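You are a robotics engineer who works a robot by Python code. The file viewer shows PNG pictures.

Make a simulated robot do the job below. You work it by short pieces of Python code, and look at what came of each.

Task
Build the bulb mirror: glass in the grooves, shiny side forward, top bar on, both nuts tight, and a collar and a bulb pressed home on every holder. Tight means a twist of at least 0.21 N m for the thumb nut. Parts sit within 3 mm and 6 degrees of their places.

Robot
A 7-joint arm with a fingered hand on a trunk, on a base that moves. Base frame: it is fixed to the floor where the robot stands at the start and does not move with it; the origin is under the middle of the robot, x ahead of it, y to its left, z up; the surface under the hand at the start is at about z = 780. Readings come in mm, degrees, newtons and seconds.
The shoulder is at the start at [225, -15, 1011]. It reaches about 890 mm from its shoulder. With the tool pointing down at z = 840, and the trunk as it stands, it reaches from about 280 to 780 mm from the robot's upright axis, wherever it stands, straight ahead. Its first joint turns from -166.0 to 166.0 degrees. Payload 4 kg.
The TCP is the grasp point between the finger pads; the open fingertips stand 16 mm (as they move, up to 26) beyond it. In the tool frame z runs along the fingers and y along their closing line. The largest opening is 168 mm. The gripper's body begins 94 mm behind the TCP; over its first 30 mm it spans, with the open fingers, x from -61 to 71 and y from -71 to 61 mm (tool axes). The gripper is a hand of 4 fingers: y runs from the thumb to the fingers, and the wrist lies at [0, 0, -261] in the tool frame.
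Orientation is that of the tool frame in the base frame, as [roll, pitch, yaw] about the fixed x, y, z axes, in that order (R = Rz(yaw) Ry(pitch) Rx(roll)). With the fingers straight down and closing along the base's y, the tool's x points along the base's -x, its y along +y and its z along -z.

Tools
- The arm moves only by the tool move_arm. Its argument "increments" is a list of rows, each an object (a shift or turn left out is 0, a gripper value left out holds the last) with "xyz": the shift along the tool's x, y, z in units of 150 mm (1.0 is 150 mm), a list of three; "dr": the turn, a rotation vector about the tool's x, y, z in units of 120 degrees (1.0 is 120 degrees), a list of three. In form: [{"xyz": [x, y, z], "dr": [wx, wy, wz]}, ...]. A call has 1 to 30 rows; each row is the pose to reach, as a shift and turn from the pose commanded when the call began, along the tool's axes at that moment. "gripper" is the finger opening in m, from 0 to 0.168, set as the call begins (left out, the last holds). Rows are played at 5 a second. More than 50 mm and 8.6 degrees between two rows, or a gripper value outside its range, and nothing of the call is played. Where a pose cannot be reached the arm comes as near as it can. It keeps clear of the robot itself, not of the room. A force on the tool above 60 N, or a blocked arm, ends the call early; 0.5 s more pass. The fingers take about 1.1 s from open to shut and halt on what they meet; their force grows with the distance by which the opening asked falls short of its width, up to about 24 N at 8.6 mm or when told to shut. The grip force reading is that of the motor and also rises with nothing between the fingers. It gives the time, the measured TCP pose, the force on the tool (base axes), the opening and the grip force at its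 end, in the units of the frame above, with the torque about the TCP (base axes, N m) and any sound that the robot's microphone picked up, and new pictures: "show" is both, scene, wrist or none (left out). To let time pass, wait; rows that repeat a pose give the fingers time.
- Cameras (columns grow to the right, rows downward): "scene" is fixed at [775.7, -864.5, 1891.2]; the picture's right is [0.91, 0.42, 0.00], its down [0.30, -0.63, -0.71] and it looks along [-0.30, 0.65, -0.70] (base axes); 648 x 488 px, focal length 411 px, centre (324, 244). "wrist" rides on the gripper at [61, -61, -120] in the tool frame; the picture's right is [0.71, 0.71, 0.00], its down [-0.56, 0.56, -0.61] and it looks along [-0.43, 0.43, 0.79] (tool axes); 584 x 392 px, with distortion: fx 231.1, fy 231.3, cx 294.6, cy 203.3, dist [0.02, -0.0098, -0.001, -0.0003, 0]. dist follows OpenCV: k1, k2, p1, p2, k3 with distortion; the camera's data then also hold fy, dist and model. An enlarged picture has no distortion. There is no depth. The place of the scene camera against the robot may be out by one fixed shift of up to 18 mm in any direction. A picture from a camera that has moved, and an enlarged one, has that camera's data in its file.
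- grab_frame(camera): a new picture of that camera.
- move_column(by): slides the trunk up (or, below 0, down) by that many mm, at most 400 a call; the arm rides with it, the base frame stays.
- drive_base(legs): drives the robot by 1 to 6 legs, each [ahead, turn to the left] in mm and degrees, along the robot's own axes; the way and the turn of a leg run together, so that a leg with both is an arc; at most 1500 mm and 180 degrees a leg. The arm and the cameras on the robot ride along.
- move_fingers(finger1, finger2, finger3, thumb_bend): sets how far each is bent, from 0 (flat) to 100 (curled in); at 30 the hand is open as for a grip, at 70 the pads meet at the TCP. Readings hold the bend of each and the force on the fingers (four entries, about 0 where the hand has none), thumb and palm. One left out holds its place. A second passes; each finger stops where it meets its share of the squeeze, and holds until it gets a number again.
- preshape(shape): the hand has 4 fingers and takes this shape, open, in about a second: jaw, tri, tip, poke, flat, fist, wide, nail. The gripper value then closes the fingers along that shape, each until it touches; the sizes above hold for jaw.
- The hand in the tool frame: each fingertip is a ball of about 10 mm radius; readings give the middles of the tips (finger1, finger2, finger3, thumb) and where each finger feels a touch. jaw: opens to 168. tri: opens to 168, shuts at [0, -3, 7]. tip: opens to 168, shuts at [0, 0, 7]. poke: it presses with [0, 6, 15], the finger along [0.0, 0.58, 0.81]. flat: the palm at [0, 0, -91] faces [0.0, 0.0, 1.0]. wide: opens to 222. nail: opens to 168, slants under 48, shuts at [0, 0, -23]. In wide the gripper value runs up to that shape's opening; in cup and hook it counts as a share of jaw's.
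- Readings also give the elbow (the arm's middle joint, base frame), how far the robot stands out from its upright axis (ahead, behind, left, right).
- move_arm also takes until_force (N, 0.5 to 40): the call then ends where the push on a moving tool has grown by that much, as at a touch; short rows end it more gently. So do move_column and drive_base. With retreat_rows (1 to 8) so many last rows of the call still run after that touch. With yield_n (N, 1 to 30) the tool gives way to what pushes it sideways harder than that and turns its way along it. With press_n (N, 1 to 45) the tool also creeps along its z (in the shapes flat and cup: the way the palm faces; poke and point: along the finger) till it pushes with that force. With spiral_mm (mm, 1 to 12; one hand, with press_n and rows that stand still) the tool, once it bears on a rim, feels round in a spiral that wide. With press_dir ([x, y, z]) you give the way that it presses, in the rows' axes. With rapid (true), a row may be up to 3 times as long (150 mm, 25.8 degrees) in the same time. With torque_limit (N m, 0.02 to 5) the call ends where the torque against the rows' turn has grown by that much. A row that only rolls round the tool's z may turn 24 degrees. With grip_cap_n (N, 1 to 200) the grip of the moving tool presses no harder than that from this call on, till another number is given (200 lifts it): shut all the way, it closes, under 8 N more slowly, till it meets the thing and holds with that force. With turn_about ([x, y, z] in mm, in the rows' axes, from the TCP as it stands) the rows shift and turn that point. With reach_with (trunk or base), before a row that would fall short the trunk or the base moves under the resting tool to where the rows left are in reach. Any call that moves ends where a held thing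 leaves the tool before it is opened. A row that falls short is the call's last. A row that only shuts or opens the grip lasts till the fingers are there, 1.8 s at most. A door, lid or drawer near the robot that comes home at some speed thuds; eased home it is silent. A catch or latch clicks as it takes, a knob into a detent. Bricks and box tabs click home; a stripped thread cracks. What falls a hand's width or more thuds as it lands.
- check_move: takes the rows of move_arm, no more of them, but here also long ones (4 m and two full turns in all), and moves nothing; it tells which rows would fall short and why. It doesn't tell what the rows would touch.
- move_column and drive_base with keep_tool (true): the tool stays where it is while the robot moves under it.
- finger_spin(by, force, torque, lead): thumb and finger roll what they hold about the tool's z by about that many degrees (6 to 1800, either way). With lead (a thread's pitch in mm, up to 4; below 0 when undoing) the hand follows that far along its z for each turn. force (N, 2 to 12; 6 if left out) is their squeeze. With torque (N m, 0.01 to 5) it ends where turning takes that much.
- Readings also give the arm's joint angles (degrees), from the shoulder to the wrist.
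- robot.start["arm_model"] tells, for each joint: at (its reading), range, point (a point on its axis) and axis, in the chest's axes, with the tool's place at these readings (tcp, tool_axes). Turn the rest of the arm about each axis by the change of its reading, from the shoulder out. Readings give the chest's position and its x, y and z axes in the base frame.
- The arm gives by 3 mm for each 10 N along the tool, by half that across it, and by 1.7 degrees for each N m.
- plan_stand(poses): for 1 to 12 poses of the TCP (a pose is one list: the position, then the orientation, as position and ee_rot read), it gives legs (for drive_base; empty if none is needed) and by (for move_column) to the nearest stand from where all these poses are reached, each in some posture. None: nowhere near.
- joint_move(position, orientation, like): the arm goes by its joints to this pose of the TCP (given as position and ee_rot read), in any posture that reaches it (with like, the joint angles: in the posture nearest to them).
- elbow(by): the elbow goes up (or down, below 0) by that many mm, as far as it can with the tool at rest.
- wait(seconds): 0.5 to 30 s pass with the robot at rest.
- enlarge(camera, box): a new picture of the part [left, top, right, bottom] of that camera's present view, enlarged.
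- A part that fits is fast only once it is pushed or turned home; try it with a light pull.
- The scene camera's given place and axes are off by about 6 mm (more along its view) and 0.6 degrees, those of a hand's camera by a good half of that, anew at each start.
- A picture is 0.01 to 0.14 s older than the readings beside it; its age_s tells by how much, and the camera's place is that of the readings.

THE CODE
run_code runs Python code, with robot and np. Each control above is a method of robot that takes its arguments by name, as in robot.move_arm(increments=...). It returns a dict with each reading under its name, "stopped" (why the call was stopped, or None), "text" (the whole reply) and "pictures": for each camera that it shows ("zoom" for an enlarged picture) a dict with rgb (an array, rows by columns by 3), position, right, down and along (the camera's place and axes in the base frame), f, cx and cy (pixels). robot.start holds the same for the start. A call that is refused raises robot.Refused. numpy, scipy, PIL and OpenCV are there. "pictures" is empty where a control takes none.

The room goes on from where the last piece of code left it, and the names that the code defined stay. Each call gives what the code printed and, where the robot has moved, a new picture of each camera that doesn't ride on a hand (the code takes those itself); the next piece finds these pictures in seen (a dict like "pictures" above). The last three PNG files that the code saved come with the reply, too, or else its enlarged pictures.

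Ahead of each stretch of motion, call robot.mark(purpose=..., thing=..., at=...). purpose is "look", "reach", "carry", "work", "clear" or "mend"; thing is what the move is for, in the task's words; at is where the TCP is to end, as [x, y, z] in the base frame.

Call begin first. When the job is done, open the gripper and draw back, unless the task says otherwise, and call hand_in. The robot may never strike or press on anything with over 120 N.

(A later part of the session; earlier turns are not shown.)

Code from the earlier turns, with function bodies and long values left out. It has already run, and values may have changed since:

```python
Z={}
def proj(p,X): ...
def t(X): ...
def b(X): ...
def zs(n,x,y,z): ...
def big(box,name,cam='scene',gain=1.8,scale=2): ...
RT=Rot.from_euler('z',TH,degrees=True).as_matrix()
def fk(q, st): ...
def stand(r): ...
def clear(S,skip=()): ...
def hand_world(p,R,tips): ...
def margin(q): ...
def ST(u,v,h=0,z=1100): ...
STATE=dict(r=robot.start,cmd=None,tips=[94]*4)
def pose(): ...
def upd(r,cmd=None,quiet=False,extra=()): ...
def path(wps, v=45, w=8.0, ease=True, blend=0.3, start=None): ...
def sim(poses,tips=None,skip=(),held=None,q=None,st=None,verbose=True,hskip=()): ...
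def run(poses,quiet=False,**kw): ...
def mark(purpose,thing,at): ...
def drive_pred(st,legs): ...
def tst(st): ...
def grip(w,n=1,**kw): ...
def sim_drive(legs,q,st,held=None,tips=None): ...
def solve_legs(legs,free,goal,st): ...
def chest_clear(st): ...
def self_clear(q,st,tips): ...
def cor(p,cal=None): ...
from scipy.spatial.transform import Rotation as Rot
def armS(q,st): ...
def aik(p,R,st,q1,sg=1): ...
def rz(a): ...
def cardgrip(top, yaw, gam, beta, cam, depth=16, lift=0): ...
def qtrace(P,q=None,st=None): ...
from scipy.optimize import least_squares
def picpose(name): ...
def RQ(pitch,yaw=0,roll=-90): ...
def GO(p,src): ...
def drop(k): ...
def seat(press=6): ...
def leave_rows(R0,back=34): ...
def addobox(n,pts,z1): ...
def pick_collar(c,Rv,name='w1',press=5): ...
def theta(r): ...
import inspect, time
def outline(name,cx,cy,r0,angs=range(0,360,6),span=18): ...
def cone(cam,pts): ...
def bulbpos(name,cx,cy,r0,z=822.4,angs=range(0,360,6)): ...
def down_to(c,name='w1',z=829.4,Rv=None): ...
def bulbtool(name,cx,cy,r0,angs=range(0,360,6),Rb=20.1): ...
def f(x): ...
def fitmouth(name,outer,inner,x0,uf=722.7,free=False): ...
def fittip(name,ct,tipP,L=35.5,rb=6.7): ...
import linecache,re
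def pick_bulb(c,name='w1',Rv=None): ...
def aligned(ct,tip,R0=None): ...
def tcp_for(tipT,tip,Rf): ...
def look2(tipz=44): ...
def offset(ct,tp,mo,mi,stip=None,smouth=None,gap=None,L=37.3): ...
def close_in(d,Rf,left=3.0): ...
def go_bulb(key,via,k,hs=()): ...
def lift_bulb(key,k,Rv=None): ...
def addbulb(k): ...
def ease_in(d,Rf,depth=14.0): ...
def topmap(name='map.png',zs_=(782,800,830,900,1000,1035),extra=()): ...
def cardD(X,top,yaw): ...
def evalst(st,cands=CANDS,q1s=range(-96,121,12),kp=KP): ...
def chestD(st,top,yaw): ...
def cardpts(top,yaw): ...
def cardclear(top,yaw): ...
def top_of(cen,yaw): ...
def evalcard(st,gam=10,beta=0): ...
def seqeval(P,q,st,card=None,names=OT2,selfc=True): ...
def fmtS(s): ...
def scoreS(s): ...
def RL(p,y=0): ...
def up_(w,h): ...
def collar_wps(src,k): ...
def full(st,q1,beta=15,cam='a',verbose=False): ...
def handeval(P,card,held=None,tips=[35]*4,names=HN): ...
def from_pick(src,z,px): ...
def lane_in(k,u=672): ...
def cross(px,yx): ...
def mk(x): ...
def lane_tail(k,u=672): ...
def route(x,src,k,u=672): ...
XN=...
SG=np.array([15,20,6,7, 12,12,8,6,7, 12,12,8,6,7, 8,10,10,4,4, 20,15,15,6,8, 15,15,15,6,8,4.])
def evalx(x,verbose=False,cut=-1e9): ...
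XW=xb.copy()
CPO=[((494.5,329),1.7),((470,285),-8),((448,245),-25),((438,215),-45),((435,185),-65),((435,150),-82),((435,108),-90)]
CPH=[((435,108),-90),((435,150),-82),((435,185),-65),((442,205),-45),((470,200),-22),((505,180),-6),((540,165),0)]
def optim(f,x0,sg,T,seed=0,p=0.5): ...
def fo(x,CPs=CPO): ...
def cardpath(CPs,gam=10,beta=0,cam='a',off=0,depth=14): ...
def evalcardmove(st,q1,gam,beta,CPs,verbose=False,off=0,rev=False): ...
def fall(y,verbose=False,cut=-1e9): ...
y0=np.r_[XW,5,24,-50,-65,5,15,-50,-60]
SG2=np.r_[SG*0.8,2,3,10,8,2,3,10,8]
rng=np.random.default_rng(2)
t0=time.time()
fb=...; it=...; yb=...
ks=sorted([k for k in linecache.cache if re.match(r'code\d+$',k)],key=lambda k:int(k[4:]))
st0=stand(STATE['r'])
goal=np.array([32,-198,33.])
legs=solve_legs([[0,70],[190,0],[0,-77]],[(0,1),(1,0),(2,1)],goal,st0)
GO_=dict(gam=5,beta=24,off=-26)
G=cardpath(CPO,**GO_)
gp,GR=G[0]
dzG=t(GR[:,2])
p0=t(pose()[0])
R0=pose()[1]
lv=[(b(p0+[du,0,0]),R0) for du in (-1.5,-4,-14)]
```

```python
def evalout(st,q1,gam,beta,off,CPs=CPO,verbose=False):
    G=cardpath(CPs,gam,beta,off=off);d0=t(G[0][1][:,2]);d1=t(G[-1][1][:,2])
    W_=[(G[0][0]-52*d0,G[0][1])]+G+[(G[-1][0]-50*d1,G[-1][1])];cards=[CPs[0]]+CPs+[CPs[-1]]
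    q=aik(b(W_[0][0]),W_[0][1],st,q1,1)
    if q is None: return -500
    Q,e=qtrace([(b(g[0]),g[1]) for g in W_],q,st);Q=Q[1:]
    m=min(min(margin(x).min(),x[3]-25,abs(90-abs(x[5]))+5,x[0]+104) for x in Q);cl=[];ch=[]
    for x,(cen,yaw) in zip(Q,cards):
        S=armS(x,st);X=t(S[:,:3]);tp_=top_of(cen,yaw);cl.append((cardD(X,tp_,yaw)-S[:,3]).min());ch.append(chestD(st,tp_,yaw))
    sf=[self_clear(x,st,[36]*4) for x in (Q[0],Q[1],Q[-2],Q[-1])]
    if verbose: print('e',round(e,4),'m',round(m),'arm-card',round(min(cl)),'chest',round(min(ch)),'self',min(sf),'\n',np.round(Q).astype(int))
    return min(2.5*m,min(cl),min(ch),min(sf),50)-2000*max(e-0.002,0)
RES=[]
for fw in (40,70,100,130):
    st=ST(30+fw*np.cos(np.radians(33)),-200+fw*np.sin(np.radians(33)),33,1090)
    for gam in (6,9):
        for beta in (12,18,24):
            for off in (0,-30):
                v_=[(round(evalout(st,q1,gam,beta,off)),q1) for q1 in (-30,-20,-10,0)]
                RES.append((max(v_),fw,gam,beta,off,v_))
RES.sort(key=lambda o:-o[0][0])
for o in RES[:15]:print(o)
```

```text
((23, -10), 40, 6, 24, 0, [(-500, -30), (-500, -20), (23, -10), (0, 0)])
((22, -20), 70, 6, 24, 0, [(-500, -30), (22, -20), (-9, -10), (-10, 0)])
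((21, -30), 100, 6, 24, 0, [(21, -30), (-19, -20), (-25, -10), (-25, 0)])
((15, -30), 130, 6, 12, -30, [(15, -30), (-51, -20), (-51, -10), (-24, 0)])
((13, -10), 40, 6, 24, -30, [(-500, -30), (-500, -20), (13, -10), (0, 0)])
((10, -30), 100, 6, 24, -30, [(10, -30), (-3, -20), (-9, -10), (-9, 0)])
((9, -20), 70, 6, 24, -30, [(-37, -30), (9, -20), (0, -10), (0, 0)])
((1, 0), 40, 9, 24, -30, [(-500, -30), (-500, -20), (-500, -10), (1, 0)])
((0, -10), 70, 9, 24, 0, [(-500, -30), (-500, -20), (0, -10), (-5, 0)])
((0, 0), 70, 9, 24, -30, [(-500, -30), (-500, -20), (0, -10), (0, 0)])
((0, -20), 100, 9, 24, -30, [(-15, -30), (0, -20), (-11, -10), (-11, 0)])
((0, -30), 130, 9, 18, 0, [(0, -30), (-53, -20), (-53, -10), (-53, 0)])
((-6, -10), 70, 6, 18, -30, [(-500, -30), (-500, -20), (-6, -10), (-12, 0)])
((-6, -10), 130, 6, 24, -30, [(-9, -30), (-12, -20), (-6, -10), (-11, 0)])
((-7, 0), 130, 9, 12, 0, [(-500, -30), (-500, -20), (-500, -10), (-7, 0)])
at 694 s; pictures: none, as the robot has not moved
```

```python
def evalout2(ws,fw,q1,gam,beta,off,verbose=False,cz=1088):
    h=np.radians(ws[2]);fv=np.array([np.cos(h),np.sin(h)]);stg=ST(*(np.array(ws[:2])+fw*fv),ws[2],cz);stw=ST(*ws,cz)
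    G0=cardpath([CPO[0]],gam,beta,off=off)[0];d0=t(G0[1][:,2])
    q=aik(b(G0[0]-52*d0),G0[1],stg,q1,1)
    if q is None: return -500
    Qa,e0=qtrace([(b(G0[0]-52*d0),G0[1]),(b(G0[0]),G0[1])],q,stg)
    c1_=np.array(CPO[0][0])-fw*fv
    CPs=[(c1_,1.7),(c1_*0.6+np.array([438,215])*0.4,-17),((438,215),-45),((435,185),-65),((435,150),-82),((435,112),-90)]
    G=cardpath(CPs,gam,beta,off=off);d1=t(G[-1][1][:,2]);W_=G+[(G[-1][0]-50*d1,G[-1][1])];cards=CPs+[CPs[-1]]
    Q,e=qtrace([(b(g[0]),g[1]) for g in W_],Qa[-1],stw);Q=Q[1:]
    m=min(min(margin(x).min(),x[3]-25,abs(90-abs(x[5]))+5,x[0]+104) for x in list(Q)+list(Qa));cl=[];ch=[]
    for x,(cen,yaw) in zip(Q,cards):
        S=armS(x,stw);X=t(S[:,:3]);tp_=top_of(cen,yaw);cl.append((cardD(X,tp_,yaw)-S[:,3]).min());ch.append(chestD(stw,tp_,yaw))
    sf=[self_clear(x,stw,[36]*4) for x in (Q[-2],Q[-1])];cc_=chest_clear(stg)
    if verbose: print('e',round(max(e,e0),4),'m',round(m),'arm-card',round(min(cl)),'chest',round(min(ch)),cc_,'self',min(sf),'\n',np.round(Qa[1:]).astype(int),'\n',np.round(Q).astype(int))
    return min(2.5*m,min(cl),min(ch),min(sf),cc_[0],50)-2000*max(e-0.002,0)
RES=[]
for fw in (80,105,130):
    for gam in (7,10):
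        for beta in (6,12,18):
            for off in (0,-30):
                v_=[(round(evalout2((30,-200,33),fw,q1,gam,beta,off)),q1) for q1 in (-40,-30,-20,-10,0)]
                RES.append((max(v_),fw,gam,beta,off,v_))
RES.sort(key=lambda o:-o[0][0])
for o in RES[:16]:print(o)
```

```text
((43, -20), 130, 7, 18, 0, [(-500, -40), (34, -30), (43, -20), (26, -10), (19, 0)])
((39, -20), 130, 7, 12, -30, [(-500, -40), (-500, -30), (39, -20), (28, -10), (20, 0)])
((37, -20), 105, 7, 18, -30, [(-500, -40), (-500, -30), (37, -20), (21, -10), (11, 0)])
((33, -20), 105, 7, 18, 0, [(-500, -40), (-500, -30), (33, -20), (30, -10), (19, 0)])
((33, -20), 130, 7, 18, -30, [(-500, -40), (33, -30), (33, -20), (18, -10), (11, 0)])
((32, -10), 80, 7, 18, -30, [(-500, -40), (-500, -30), (-500, -20), (32, -10), (12, 0)])
((30, -10), 130, 7, 12, 0, [(-500, -40), (-500, -30), (21, -20), (30, -10), (29, 0)])
((26, -10), 130, 10, 18, 0, [(-500, -40), (-500, -30), (18, -20), (26, -10), (15, 0)])
((20, 0), 80, 7, 18, 0, [(-500, -40), (-500, -30), (-500, -20), (-35, -10), (20, 0)])
((20, 0), 105, 7, 12, -30, [(-500, -40), (-500, -30), (-500, -20), (14, -10), (20, 0)])
((20, -20), 130, 10, 18, -30, [(-500, -40), (-500, -30), (20, -20), (17, -10), (7, 0)])
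((17, -10), 105, 10, 18, -30, [(-500, -40), (-500, -30), (-500, -20), (17, -10), (8, 0)])
((16, 0), 105, 10, 18, 0, [(-500, -40), (-500, -30), (-500, -20), (1, -10), (16, 0)])
((15, 0), 130, 10, 12, -30, [(-500, -40), (-500, -30), (-500, -20), (-500, -10), (15, 0)])
((-500, 0), 80, 7, 6, 0, [(-500, -40), (-500, -30), (-500, -20), (-500, -10), (-500, 0)])
((-500, 0), 80, 7, 6, -30, [(-500, -40), (-500, -30), (-500, -20), (-500, -10), (-500, 0)])
at 694 s; pictures: none, as the robot has not moved
```

```python
goal=np.array([139,-129,33.])
legs=solve_legs([[30,42],[200,0],[30,-49]],[(0,1),(1,0),(2,1)],goal,st0);print(legs)
GO_=dict(gam=7,beta=18,off=0);gp,GR=cardpath([CPO[0]],**GO_)[0];dzG=t(GR[:,2]);print(gp,dzG)
for tips in (31,37):
    print([clear(hand_world(b(gp-back*dzG),GR,[tips]*4))[0][0] for back in (0,10,20,30,40,52)])
stE=drive_pred(st0,legs)[-1];RES=[]
for T_ in [(u,v,1115) for u in (440,480,520) for v in (-60,0,60)]:
  for RT_,nm in [(RT@rz(7)@RT.T@GR,'G'),(RQ(75,30),'75,30'),(RQ(60,25),'60,25'),(RQ(80,10),'80,10')]:
    for mid in [((590,-20,1030),RQ(50,10)),((560,10,1040),RQ(45,0)),((600,0,1060),RQ(35,10))]:
        P=path([((647,p0[1]-2,p0[2]+2),R0),((630,20,925),RQ(15,3)),mid,(T_,RT_)],start=lv[-1],ease=False);Q,e=qtrace(lv+P)
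        p1,R1_=fk(Q[-1],stE)[:2];P2=path([(gp-62*dzG+[0,-10,8],GR),(gp-52*dzG,GR)],start=(p1,R1_),ease=False);Q2,e2=qtrace(P2,Q[-1],stE)
        m=min(margin(x).min() for x in list(Q[4:])+list(Q2));RES.append((round(m-abs(Q2[-1][0]+22)*0.5-0.5*(len(P)+len(P2))-100*(max(e,e2)>0.002),1),T_,nm,mid[0],round(m),np.round(Q2[-1]).astype(int).tolist(),RT_,mid))
RES.sort(key=lambda o:-o[0])
for o in RES[:8]:print(o[:6])
```

```text
[[30.0, 45.3], [200.9, 0.0], [30.0, -52.4]]
[ 542.36  328.41 1030.49] [-0.13  0.31 -0.94]
[4.7, 2.5, 3.6, 3.2, 8.9, 18.4]
[8.1, 6.7, 8.0, 7.0, 11.0, 19.5]
(np.float64(4.1), (440, -60, 1115), '80,10', (590, -20, 1030), 12, [-22, 33, 15, 83, -67, 69, -48])
(np.float64(3.9), (440, 0, 1115), '80,10', (560, 10, 1040), 12, [-22, 33, 15, 84, -67, 69, -48])
(np.float64(3.7), (440, -60, 1115), '75,30', (590, -20, 1030), 12, [-22, 33, 15, 83, -67, 69, -48])
(np.float64(3.6), (440, -60, 1115), '80,10', (560, 10, 1040), 12, [-23, 35, 16, 83, -68, 69, -48])
(np.float64(3.6), (520, -60, 1115), '60,25', (560, 10, 1040), 12, [-22, 33, 15, 83, -67, 69, -48])
(np.float64(3.5), (440, 0, 1115), '60,25', (560, 10, 1040), 12, [-22, 34, 15, 83, -67, 69, -48])
(np.float64(3.5), (480, 0, 1115), '60,25', (560, 10, 1040), 12, [-22, 33, 15, 84, -67, 69, -48])
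(np.float64(3.4), (440, 0, 1115), '80,10', (590, -20, 1030), 12, [-21, 31, 15, 84, -66, 69, -49])
at 694 s; pictures: none, as the robot has not moved
```

```python
STATE['tips']=[37]*4
P=path([((647,p0[1]-2,p0[2]+2),R0),((630,20,925),RQ(15,3)),((560,10,1040),RQ(45,0)),((480,0,1120),RQ(60,25))],start=lv[-1]);s=sim(lv+P,hskip=('BR1',));s2=sim(P[2:],q=qtrace(lv+P[:2])[0][-1])
st1=sim_drive(legs,s['q'],st0);print(min(chest_clear(x) for x in drive_pred(st0,legs)))
if s['arm'][0]>10 and s2['hand'][0]>8:
    mark('clear','bulb',np.r_[480,0,1120])
    r=run(lv+P,gripper=0.056)
    sim_drive(legs,np.array(r['joint angles']),stand(r))
```

```text
sim rows 15 err 0.0001 margin 10 arm (18.2, 'card', 20, 0) hand (24.3, 'kR1', 17, 0) held  q [-47, 55, -18, 114, 5, 53, -134]
sim rows 10 err 0.0001 margin 23 arm (76.3, 'card', 23, 0) hand (26.8, 'BR2', 27, 0) held  q [-47, 55, -18, 114, 5, 53, -134]
drive end [ 138.96 -129.01   33.01 1083.1 ] base 48 arm (175.9, 'table', 1) hand (48.0, 'card', 7) held (1000000000.0,)
(70.2, 'table', 0)
t=697.7 stop: None | tcp [ 484.4    -0.57 1120.8 ] z [0.457, 0.213, -0.864] y [-0.851, 0.389, -0.354] | F [ 0.84 -0.33 -0.4 ] T [0.03, -0.0, 0.04] | w 56.1 gf 0.1 [0.0, 0.0, 0.0, 0.0, 0.0, 0.0] | q [-47, 57, -17, 114, 4, 53, -134] cz 1081.4
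    joints allow a turn about the tool's z of : [300.0, -40.0]
    stops so far : 1
drive end [ 139.69 -129.28   32.99 1081.4 ] base 48 arm (174.5, 'table', 1) hand (46.6, 'card', 17) held (1000000000.0,)
at 698 s; pictures: scene
```

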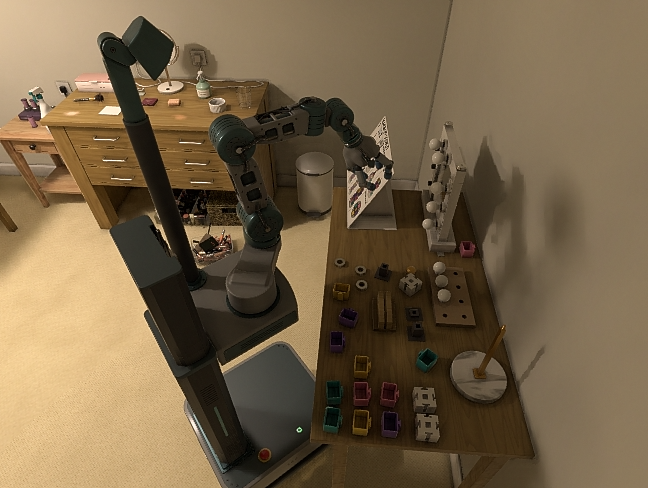

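```python
legs=solve_legs(legs,[(0,1),(1,0),(2,1)],goal,stand(STATE['r']));print(legs)
mark('reach','card in front of the holders',gp)
r=upd(robot.drive_base(legs=legs));print(tst(stand(r)),r.get('heard'))
big((345,95,475,275),'s4',gain=1.3)
```

```text
[[30.0, 45.5], [201.1, 0.0], [30.0, -52.6]]
t=703.9 stop: None | tcp [ 556.    214.23 1120.6 ] z [0.471, 0.172, -0.865] y [-0.813, 0.464, -0.351] | F [ 0.06 -0.67  0.3 ] T [-0.01, -0.03, -0.02] | w 56.1 gf 0.0 [0.0, 0.1, 0.0, 0.1, 0.0, 0.0] | q [-47, 57, -17, 113, 4, 53, -134] cz 1084.2
    stops so far : 1
[ 134.06 -128.15   34.79 1084.2 ] None
at 704 s; pictures: scene, s4.png
```

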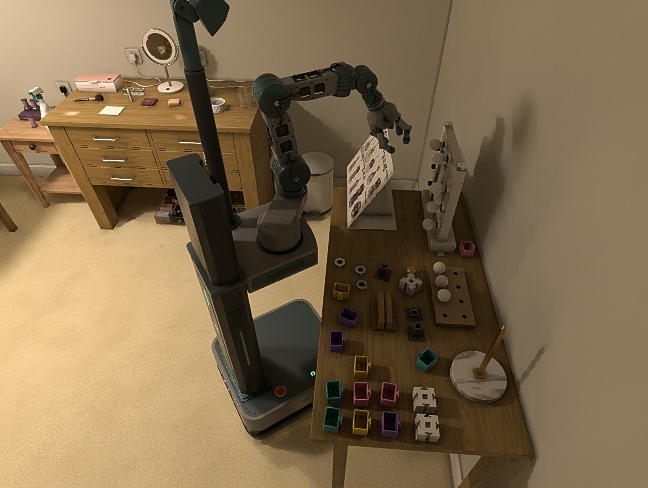

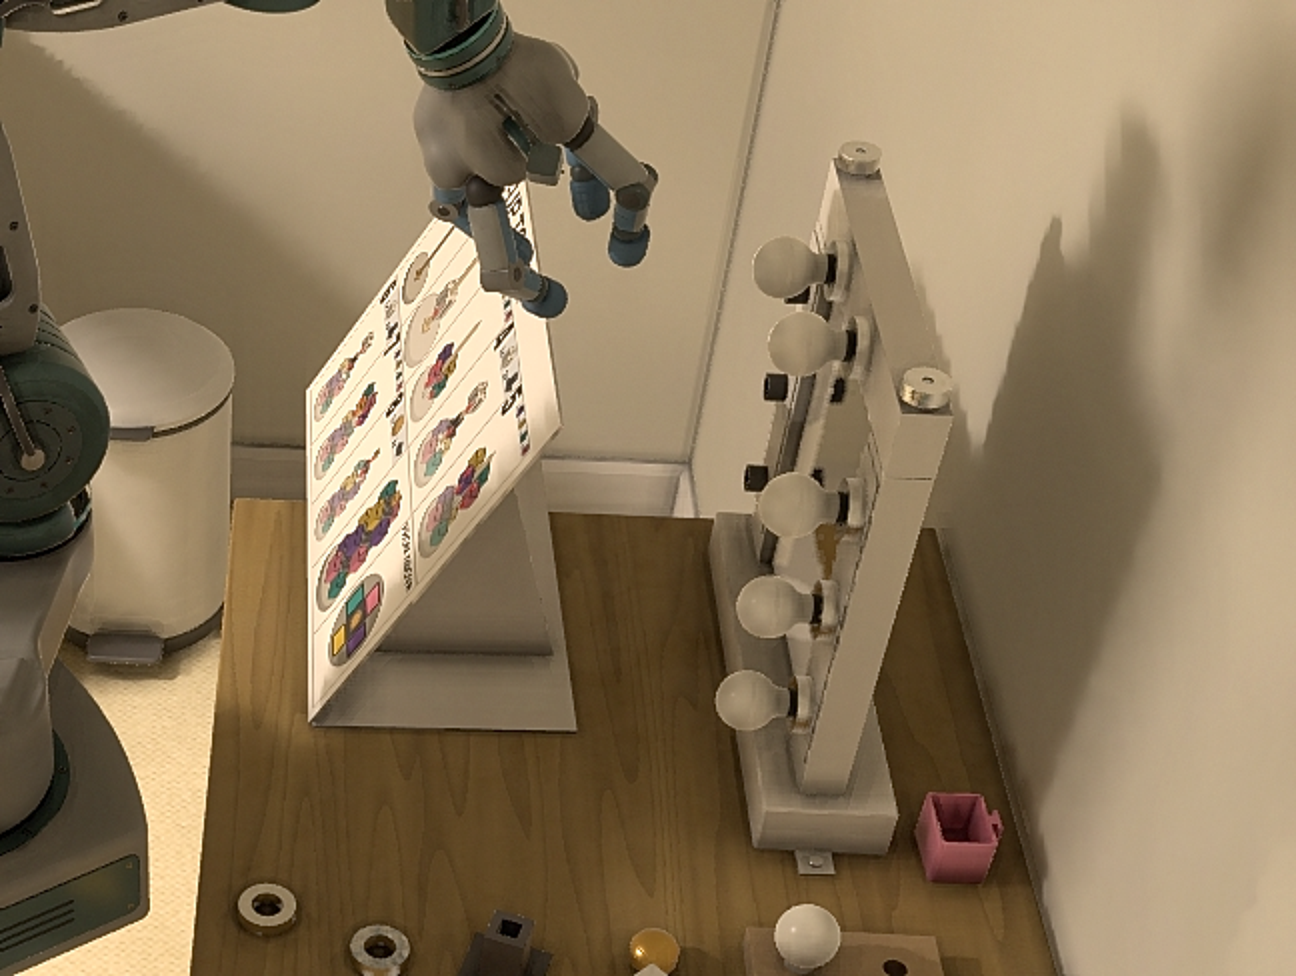

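```python
P=path([(gp-66*dzG+[0,-10,6],GR),(gp-48*dzG,GR)],v=35,w=7);s=sim(P);
Q,e=qtrace([(b(gp),GR)],s['q']);print(e,np.round(Q[-1]))
if s['err']<0.002 and s['hand'][0]>10:
    r=run(P+[P[-1]])
    big((150,60,450,260),'w2',cam='wrist',gain=1.3)
    p_=cor(Z['w2']);print(proj(p_,b(np.array([[552+(331-v_)*np.tan(np.radians(1.7)),v_,1042] for v_ in (280,331,400)]))))
```

```text
sim rows 9 err 0.0001 margin 8 arm (143.7, 'BT2', 23, 8) hand (16.5, 'card', 37, 8) held  q [-21, 34, 16, 83, -66, 69, -50]
7.451395692410484e-06 [-32.  45.  18.  90. -49.  64. -68.]
t=706.3 stop: None | tcp [ 550.19  313.79 1076.2 ] z [-0.124, 0.304, -0.945] y [-0.695, 0.653, 0.301] | F [ 0.39 -0.91  0.9 ] T [-0.01, 0.03, -0.04] | w 56.1 gf 0.0 [0.1, 0.1, 0.0, 0.0, 0.0, 0.1] | q [-16, 27, 15, 85, -63, 68, -50] cz 1084.2
    joints allow a turn about the tool's z of : [220.0, -130.0]
    stops so far : 1
[[534.8  233.02]
 [542.65 449.9 ]
 [548.88 622.16]]
at 706 s; pictures: scene, w2.png
```

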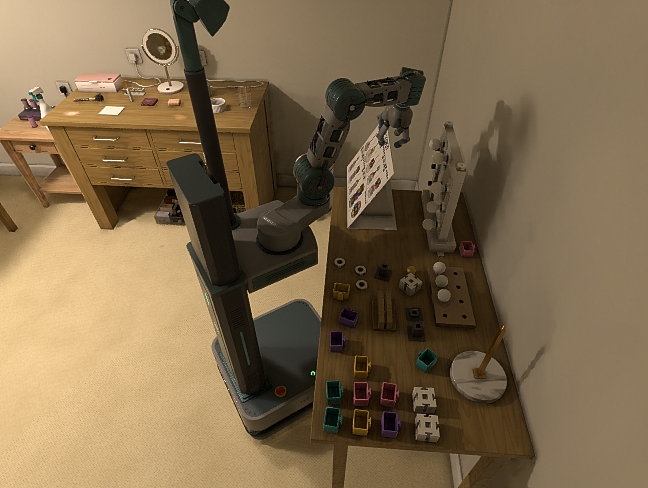

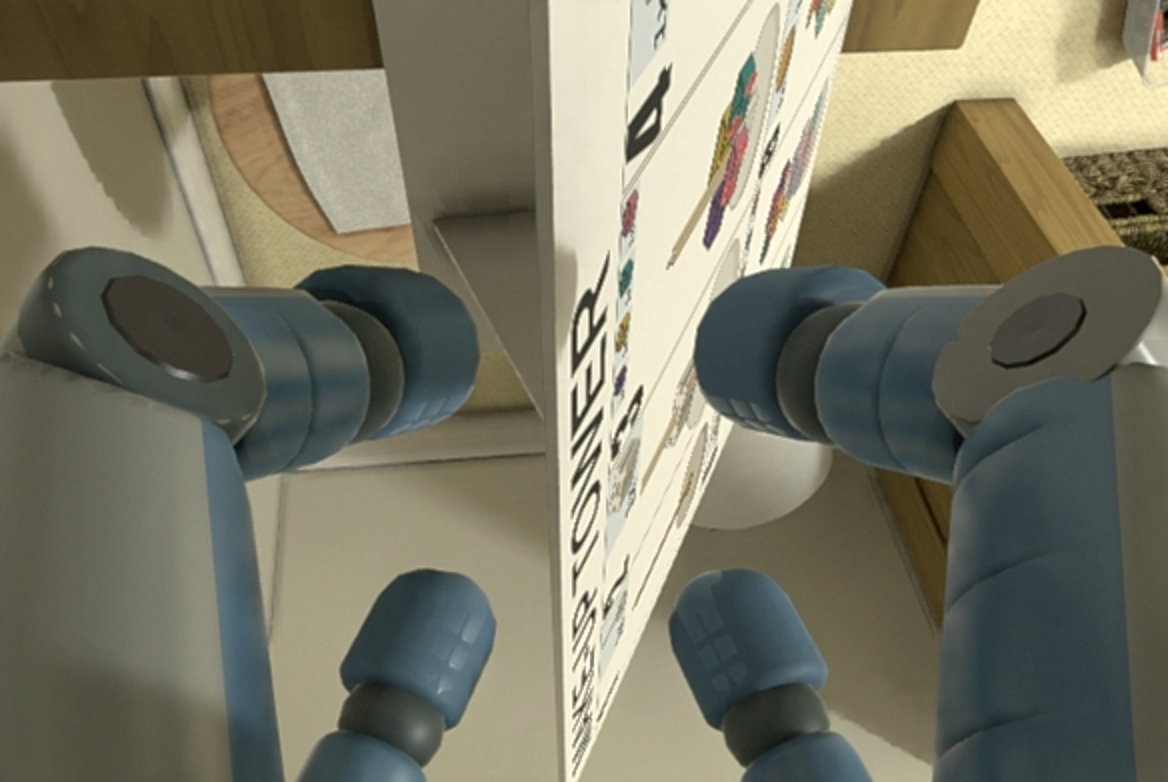

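```python
ed=[zs('w2',*p,1042) for p in [(544,233),(552,450),(558,622)]];print(ed,t(picpose('w2')[0]))
p0=t(pose()[0]);du=ed[1][0]-552+(p0[0]-t(picpose('w2')[0])[0]);print(du)
tg=gp+[du,0,0]
r=run(path([(tg-20*dzG,GR),(tg,GR)],v=20,w=8),quiet=True);print(r['stopped'],r['wrist_force'],r.get('touch'))
r=grip(0.0,n=2,grip_cap_n=9);STATE['tips']=[14]*4
big((150,60,450,260),'w2',cam='wrist',gain=1.3)
big((345,95,475,275),'s4',gain=1.3)
```

```text
[array([ 552.07,  280.08, 1042.  ]), array([ 550.09,  331.24, 1042.  ]), array([ 547.51,  400.35, 1042.  ])] [ 549.01  314.9  1074.65]
-0.7268268629429713
None [0.9, 0.0, 0.4] None
t=710.5 stop: None | tcp [ 540.47  329.76 1031.2 ] z [-0.129, 0.3, -0.945] y [-0.689, 0.658, 0.303] | F [-0.59  0.13  0.1 ] T [-0.13, 0.25, -0.03] | w 7.1 gf 9.3 [11.1, 6.3, 8.3, 0.0, 9.0, 0.0] | q [-23, 32, 14, 95, -46, 63, -67] cz 1084.2
    mean force : [0.02, -0.02, -0.03]
    touch : [[15.4, -6.7, 15.6], [-5.7, 7.4, 10.2], [-13.1, 5.0, 0.4], [4.2, -5.8, 3.9]]
    joints allow a turn about the tool's z of : [240.0, -100.0]
    stops so far : 1
    fingertips [[15.7, 0.1, 6.9], [0.4, 12.4, 5.3], [-15.3, 0.6, 6.4], [0.5, -10.6, 7.1]]
at 710 s; pictures: scene, w2.png, s4.png
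```

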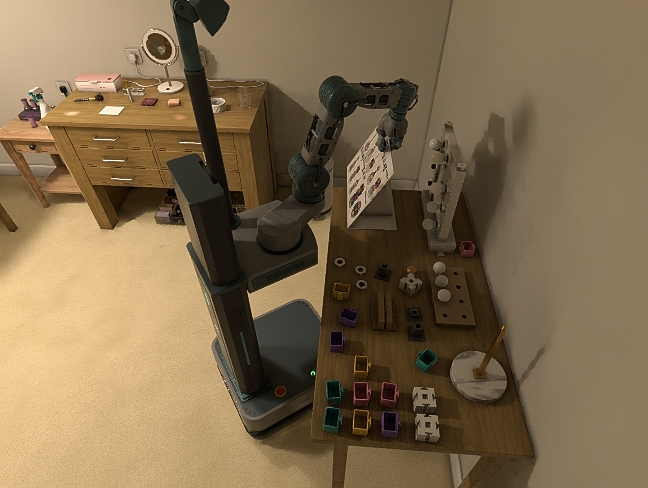

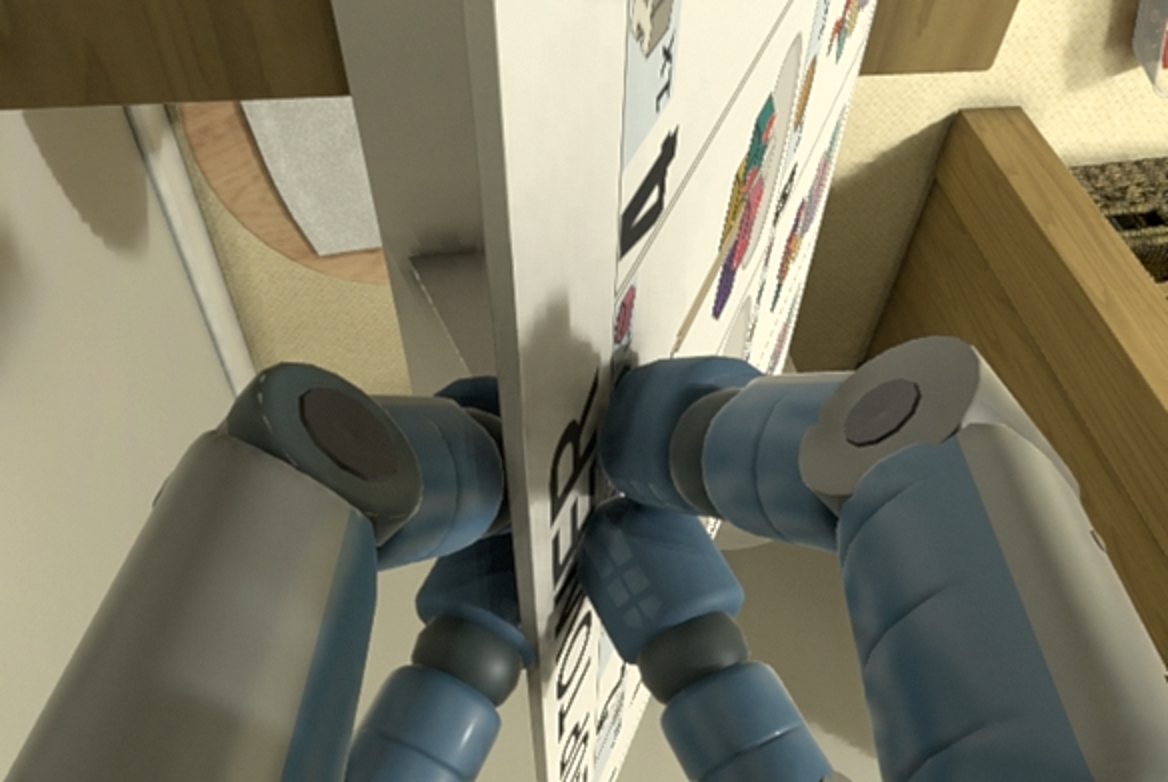

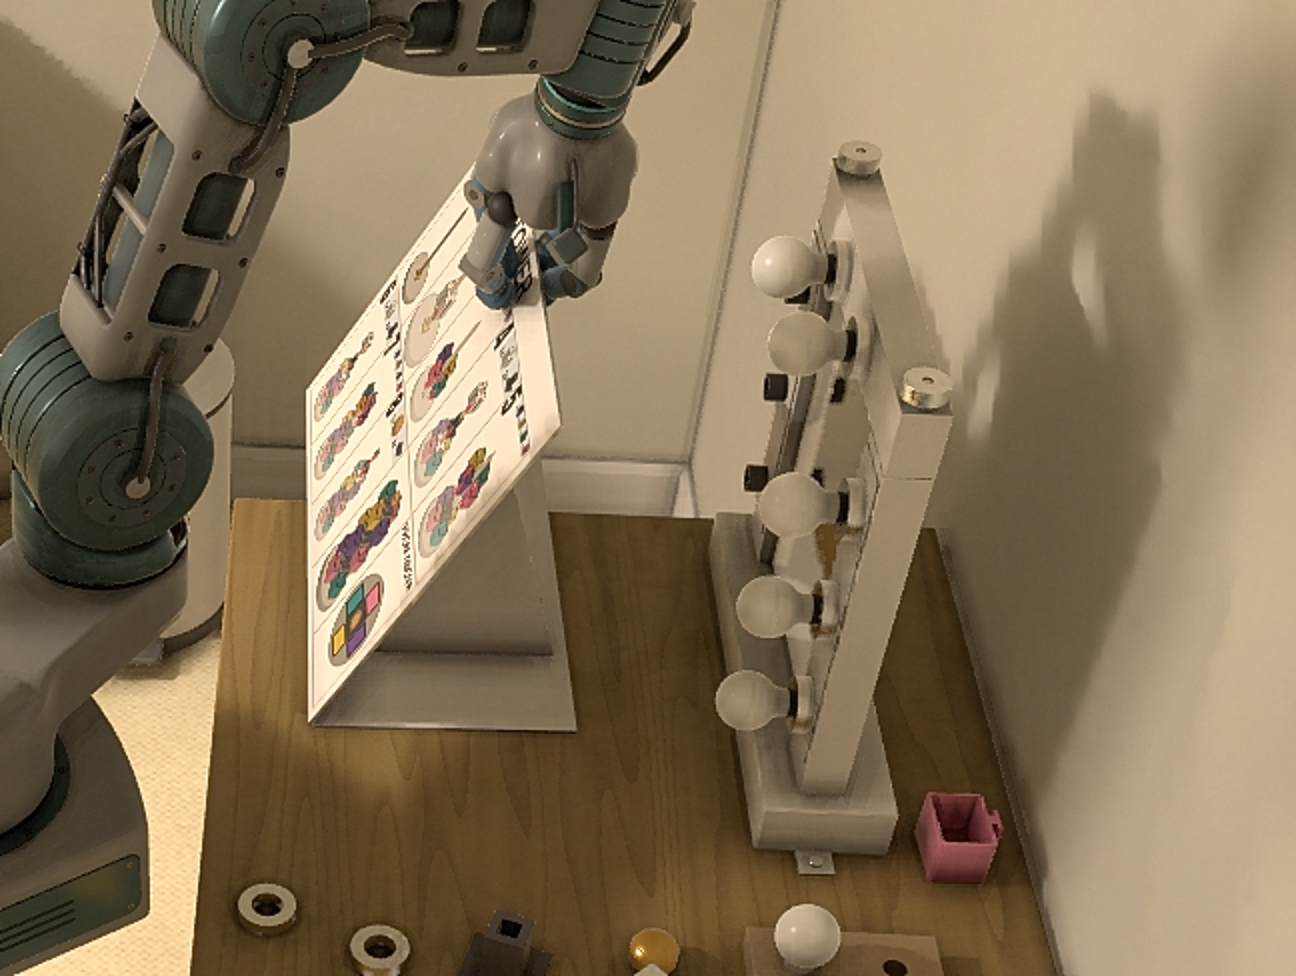

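```python
stg=stand(STATE['r']);qn=np.array(STATE['r']['joint angles']);pG,RG=pose()
def card_rel(top,yaw,p=None,R=None):
    p=t(pG) if p is None else p;R=RG if R is None else R
    M=rz(yaw);return M.T@(p-np.r_[top,0]),M.T@RT.T@R
REL=card_rel((551,331),1.7)
def card_pose(cen,yaw,lift=0):
    M=rz(yaw);return (np.r_[top_of(cen,yaw),lift]+M@REL[0],RT@M@REL[1])
for back,turn in ((130,0),(130,-2),(120,-2)):
    stw=drive_pred(stg,[[-back,turn]])[-1];p1,R1_=fk(qn,stw)[:2];pf=fk(qn,stg)[0];p1=p1+(pG-pf)
    yaw1=1.7+turn;top1=t(p1)[:2]-(rz(yaw1)@REL[0])[:2];c1_=top1-rz(yaw1)[:2,:2]@[57.5,0];print(tst(stw),'card centre',c1_)
    CPs=[(c1_*0.55+np.array([438,215])*0.45,-19),((438,215),-45),((436,185),-65),((436,150),-82),((436,112),-90)]
    W_=[card_pose(*c) for c in CPs];W_+=[(W_[-1][0]-50*t(W_[-1][1][:,2]),W_[-1][1])]
    P=path(W_,start=(p1,R1_),v=20,w=6);s=seqeval(P,qn,stw,((436,54.5),-90));print(fmtS(s));print(np.round(s['Q'][::4]).astype(int).tolist())
    print([cardclear(top_of(*c),c[1])[0] for c in CPs])
```

```text
[  27.33 -202.52   34.84 1084.2 ] card centre [386.83 255.02]
e0.000 m17(J4) j6 27 j1 -35 oth 208 card 37@2 self 102 step 4 q [-34, 61, -25, 125, -9, 62, -27]
[[-23, 33, 13, 96, -44, 62, -67], [-25, 40, 6, 105, -34, 57, -60], [-28, 45, -1, 112, -24, 53, -49], [-33, 52, -10, 122, -13, 50, -37], [-35, 59, -19, 129, -6, 51, -29], [-34, 61, -25, 125, -9, 62, -27]]
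[(67, 'c1'), (51, 'c1'), (44, 'fbase'), (54, 'fbase'), (30, 'BR3')]
[  26.06 -200.64   32.84 1084.2 ] card centre [401.29 244.08]
e0.000 m17(J4) j6 27 j1 -36 oth 200 card 35@0 self 93 step 4 q [-35, 60, -26, 125, -9, 62, -26]
[[-23, 33, 13, 96, -44, 62, -67], [-26, 40, 5, 106, -33, 57, -59], [-30, 45, -3, 114, -22, 52, -47], [-35, 52, -12, 124, -11, 50, -34], [-36, 59, -22, 129, -6, 53, -28]]
[(65, 'c1'), (51, 'c1'), (44, 'fbase'), (54, 'fbase'), (30, 'BR3')]
[  34.36 -195.07   32.84 1084.2 ] card centre [409.6  249.65]
e0.000 m15(J4) j6 27 j1 -36 oth 192 card 26@0 self 85 step 4 q [-35, 61, -28, 127, -10, 62, -27]
[[-23, 33, 13, 96, -44, 62, -67], [-26, 40, 4, 107, -33, 57, -59], [-30, 46, -5, 116, -22, 52, -48], [-35, 53, -15, 126, -12, 51, -35], [-36, 60, -24, 131, -7, 54, -28]]
[(69, 'c1'), (51, 'c1'), (44, 'fbase'), (54, 'fbase'), (30, 'BR3')]
at 710 s; pictures: none, as the robot has not moved
```

```python
mark('carry','card in front of the holders',card_pose((436,112),-90)[0])
r=upd(robot.drive_base(legs=[[-128,-2]]));print(tst(stand(r)),r.get('heard'))
big((325,95,475,275),'s4',gain=1.3)
```

```text
t=712.4 stop: None | tcp [ 451.79  241.63 1032.  ] z [-0.119, 0.309, -0.944] y [-0.664, 0.682, 0.307] | F [ 1.09 -1.61  3.6 ] T [-0.07, 0.26, -0.06] | w 8.0 gf 8.9 [11.2, 9.0, 9.8, 0.1, 10.2, 0.0] | q [-23, 32, 14, 95, -46, 63, -67] cz 1081.5
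    touch : [[15.4, -5.6, 14.9], [-5.4, 7.3, 9.8], [-12.0, 5.1, 1.7], [4.0, -6.3, 3.7]]
    stops so far : 1
[  27.59 -199.81   32.7  1081.5 ] None
at 712 s; pictures: scene, s4.png
```

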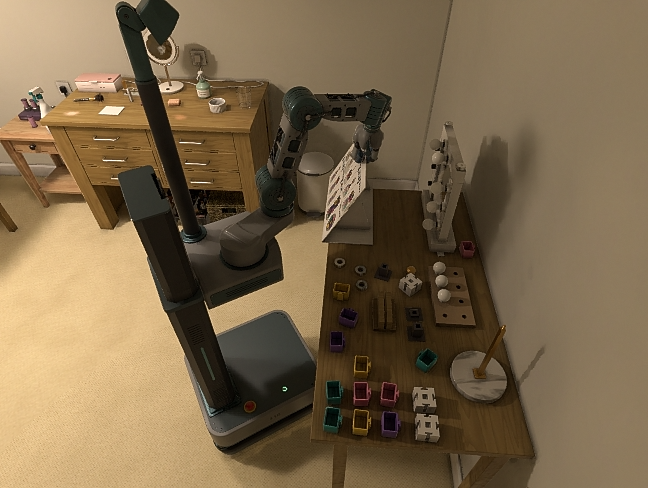

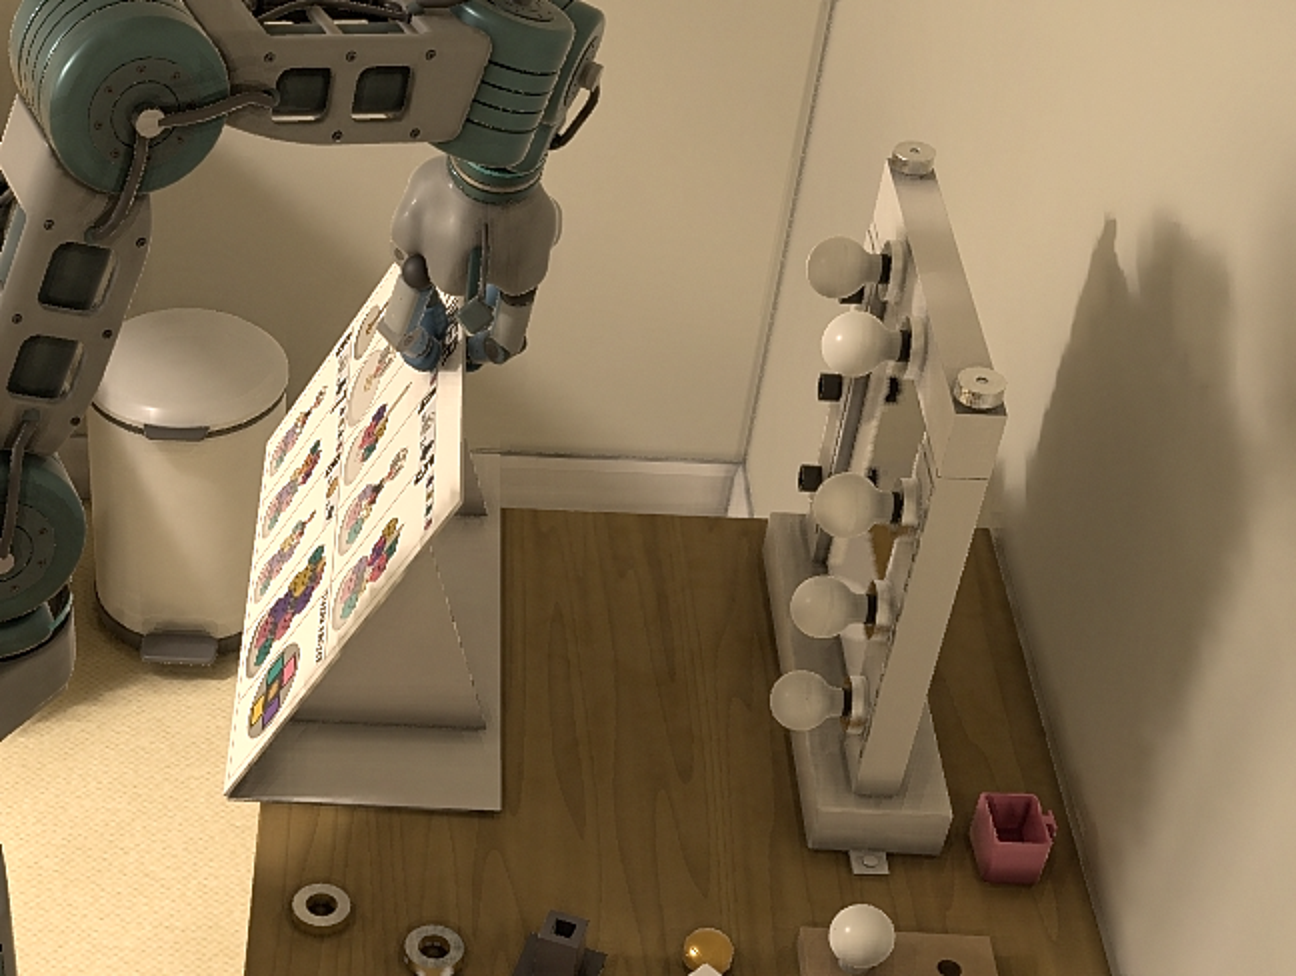

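```python
def cardfit(name,corners,x0):
    # corners: list of ((du,dv,z),(px,py)) in the card's frame from the middle of its top edge
    c=cor(Z[name])
    def f(x):
        M=rz(x[2]);return np.concatenate([proj(c,b(np.r_[x[:2],0]+M@np.array(k,float)))-np.array(p) for k,p in corners])
    s=least_squares(f,x0);return np.round(s.x,1),np.round(s.fun,1)
print(cardfit('s4',[((40,-211,783),(502,808)),((-157,-211,783),(226,796)),((0,-211,1042),(462,503))],[460,243,0]))
pn=t(pose()[0]);yaw1=-0.4;top1=pn[:2]-(rz(yaw1)@REL[0])[:2];c1_=top1-rz(yaw1)[:2,:2]@[57.5,0];print(top1,c1_)
dzl=pn[2]-REL[0][2]+2.0
CPs=[(c1_*0.55+np.array([438,218])*0.45,-19),((438,218),-45)]
P=path([card_pose(*c,lift=dzl) for c in CPs],v=18,w=4.5);P[0]=(P[0][0]+[0,0,1.3],P[0][1]);P[1]=(P[1][0]+[0,0,1.2],P[1][1])
r=run(P,grip_cap_n=18)
big((325,95,475,275),'s4',gain=1.3)
```

```text
(array([464. , 248.2,   0.1]), array([-0.3, -0.1, -8.1, -0.9,  7.4,  0.1]))
[462.37 242.48] [404.87 242.88]
t=716.0 stop: None | tcp [ 470.39  183.25 1032.7 ] z [0.119, 0.308, -0.944] y [0.005, 0.951, 0.31] | F [-0.23  1.06  0.4 ] T [0.38, 0.33, 0.12] | w 8.0 gf 17.8 [20.8, 22.6, 18.8, 0.1, 23.7, 0.1] | q [-28, 43, -1, 112, -26, 54, -48] cz 1081.5
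    touch : [[13.2, -4.8, 15.3], [-5.0, 9.0, 13.2], [-10.3, 4.0, 3.9], [2.6, -7.3, 3.0]]
    joints allow a turn about the tool's z of : [220.0, -130.0]
    stops so far : 1
at 716 s; pictures: scene, s4.png
```

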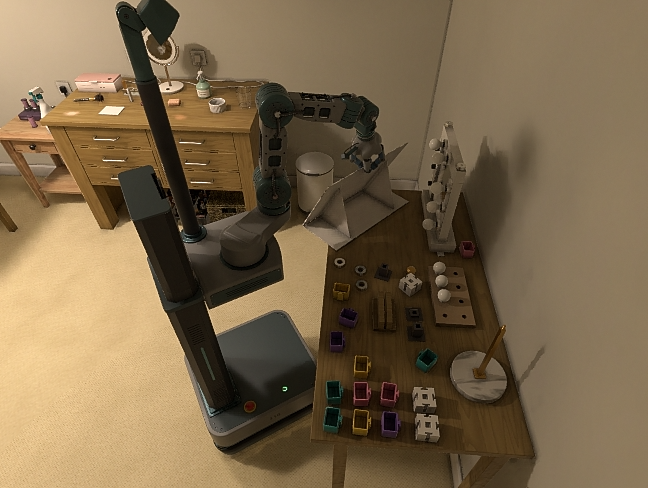

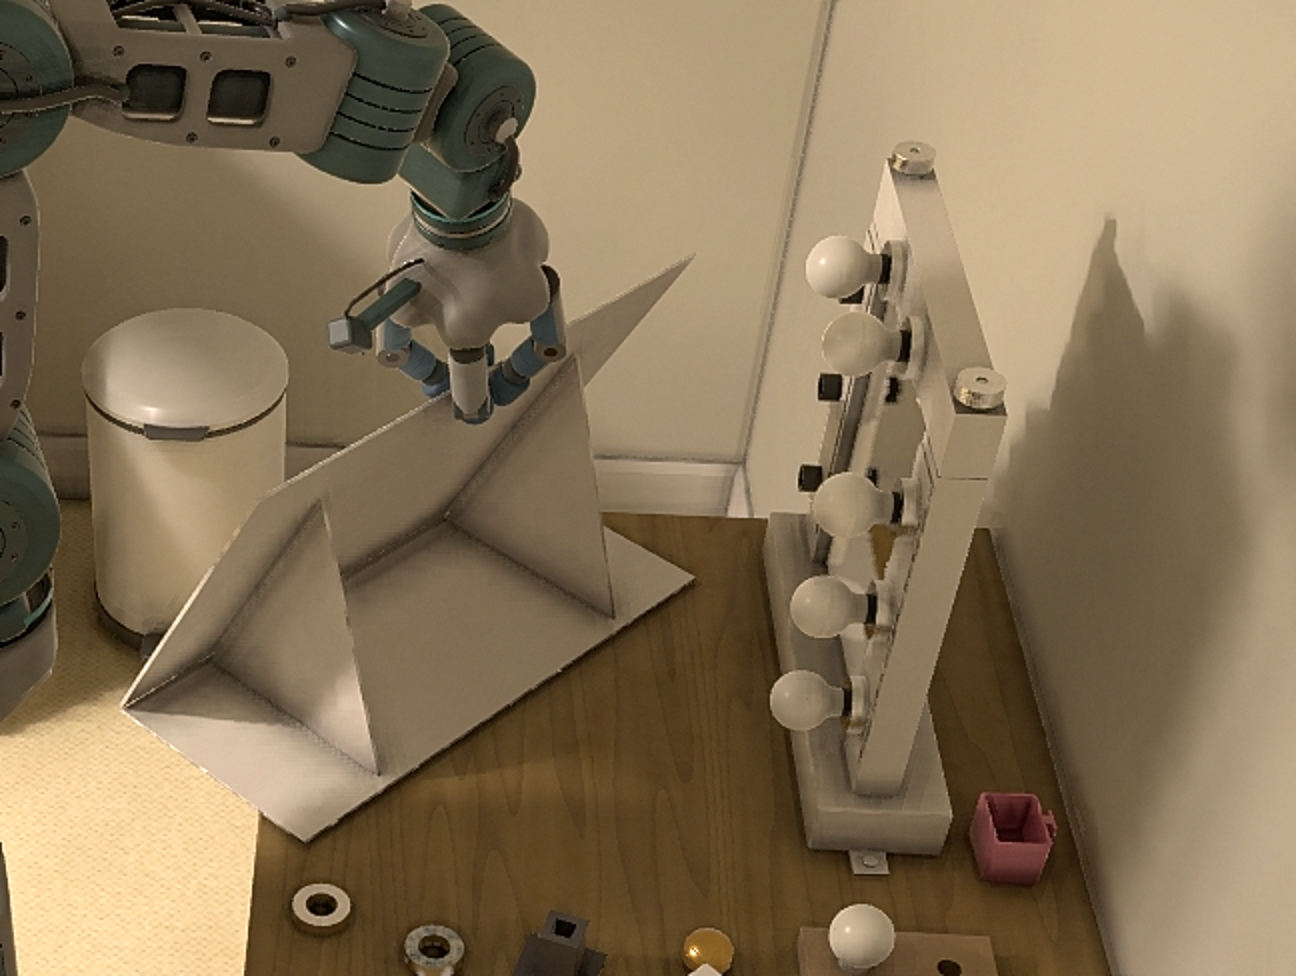

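```python
def cardfit(name,corners,x0,tilt=True):
    c=cor(Z[name])
    def f(x):
        M=rz(x[2])@Rot.from_euler('yx',[x[3],x[5]],degrees=True).as_matrix()
        return np.r_[np.concatenate([proj(c,b(np.r_[x[:2],1042+x[4]]+M@(np.array(k,float)-[0,0,1042])))-np.array(p) for k,p in corners]),np.array(x[3:])*([0.2,0.5,0.5] if tilt else [100,100,100])]
    s=least_squares(f,list(x0)+[0,0,0]);return np.round(s.x,1),np.round(s.fun[:-3],1)
cs_=[((40,-211,783),(306,840)),((40,211,783),(696,578)),((-157,-211,783),(122,707)),((0,211,1042),(695,254)),((0,-211,1042),(270,492))]
print(cardfit('s4',cs_,[478,177,-45]));print(cardfit('s4',cs_,[478,177,-45],False));print(top_of((438,218),-45))
big((300,225,360,270),'s5',gain=1.5)
```

```text
(array([483.1, 185.8, -42.3,  -2.3,   1.8,  -1.5]), array([ 4.9, -2.6,  0.1,  0.1, -3.5, -0.5,  0.7,  1.9, -2.2,  1.2]))
(array([484.8, 181.9, -42.5,  -0. ,   0. ,  -0. ]), array([ 1.6, -2.2, -1.7, -7.5, -4.6, -8. ,  5.4,  0.9, -0.9, 14.1]))
[478.66 177.34]
at 716 s; pictures: s5.png
```

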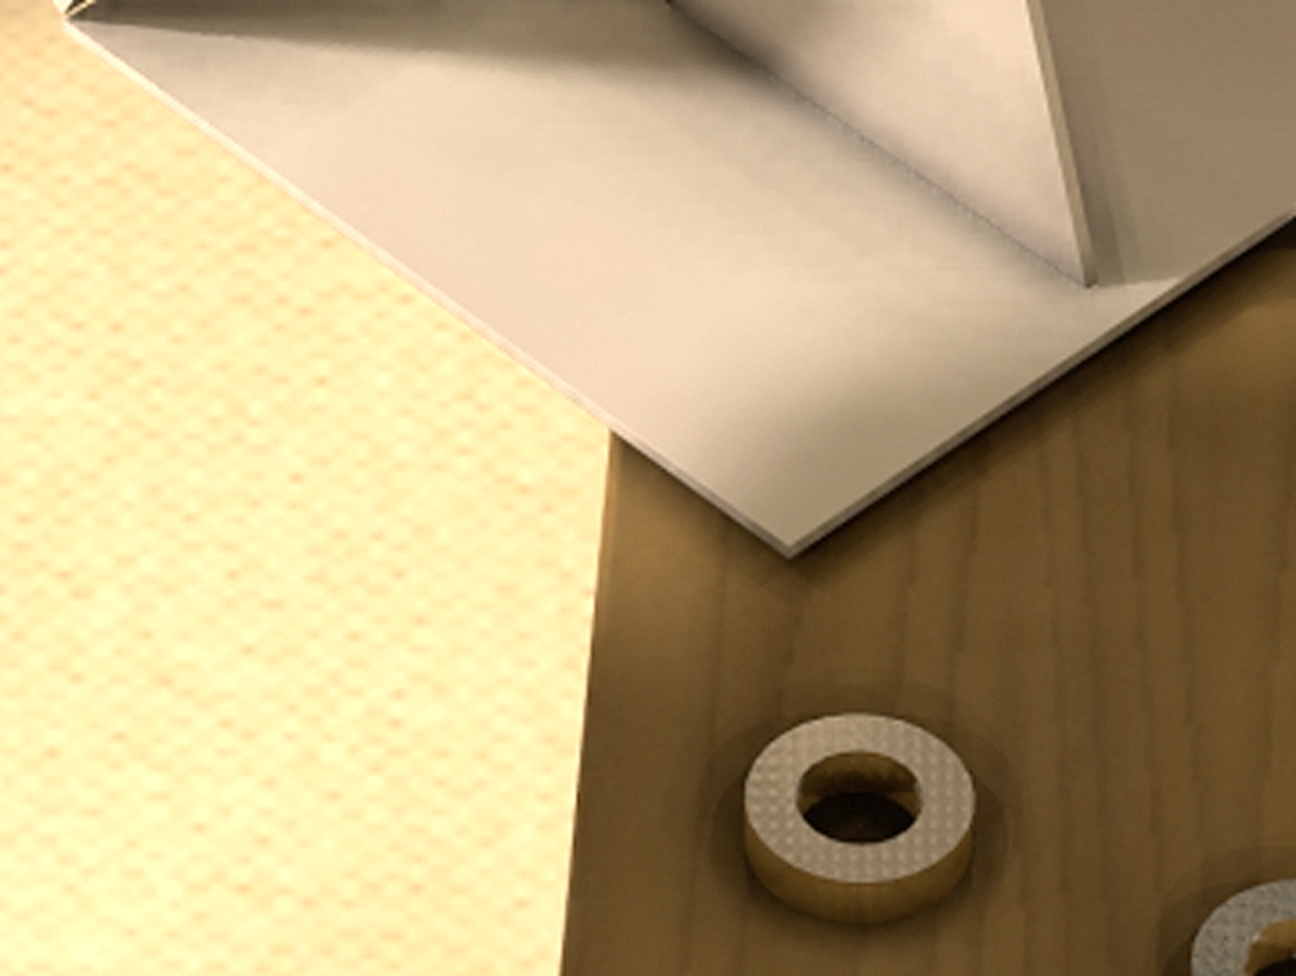

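```python
CPs=[((433,188),-66),((430,152),-85),((429,112),-92.3)]
W_=[card_pose(*c,lift=dzl-0.7) for c in CPs]
P=path(W_,v=18,w=4.5);s=seqeval(P,STATE['r']['joint angles'],stand(STATE['r']),((436,54.5),-90));print(fmtS(s))
r=run(P)
big((295,125,465,285),'s4',gain=1.3)
```

```text
e0.000 m15(J4) j6 36 j1 -37 oth 210 card 35@0 self 99 step 2 q [-36, 57, -23, 132, -4, 52, -26]
t=719.3 stop: None | tcp [ 424.83   65.67 1033.9 ] z [0.32, 0.114, -0.941] y [0.707, 0.633, 0.317] | F [-1.3  -0.03  2.2 ] T [0.53, -0.04, 0.02] | w 8.1 gf 18.2 [23.8, 21.6, 21.3, 0.0, 23.3, 0.0] | q [-38, 59, -23, 132, -4, 51, -25] cz 1081.3
    touch : [[12.8, -4.9, 14.3], [-4.9, 8.8, 12.7], [-9.7, 4.4, 4.4], [3.8, -7.4, 4.4]]
    joints allow a turn about the tool's z of : [200.0, -150.0]
    stops so far : 1
at 719 s; pictures: scene, s4.png
```

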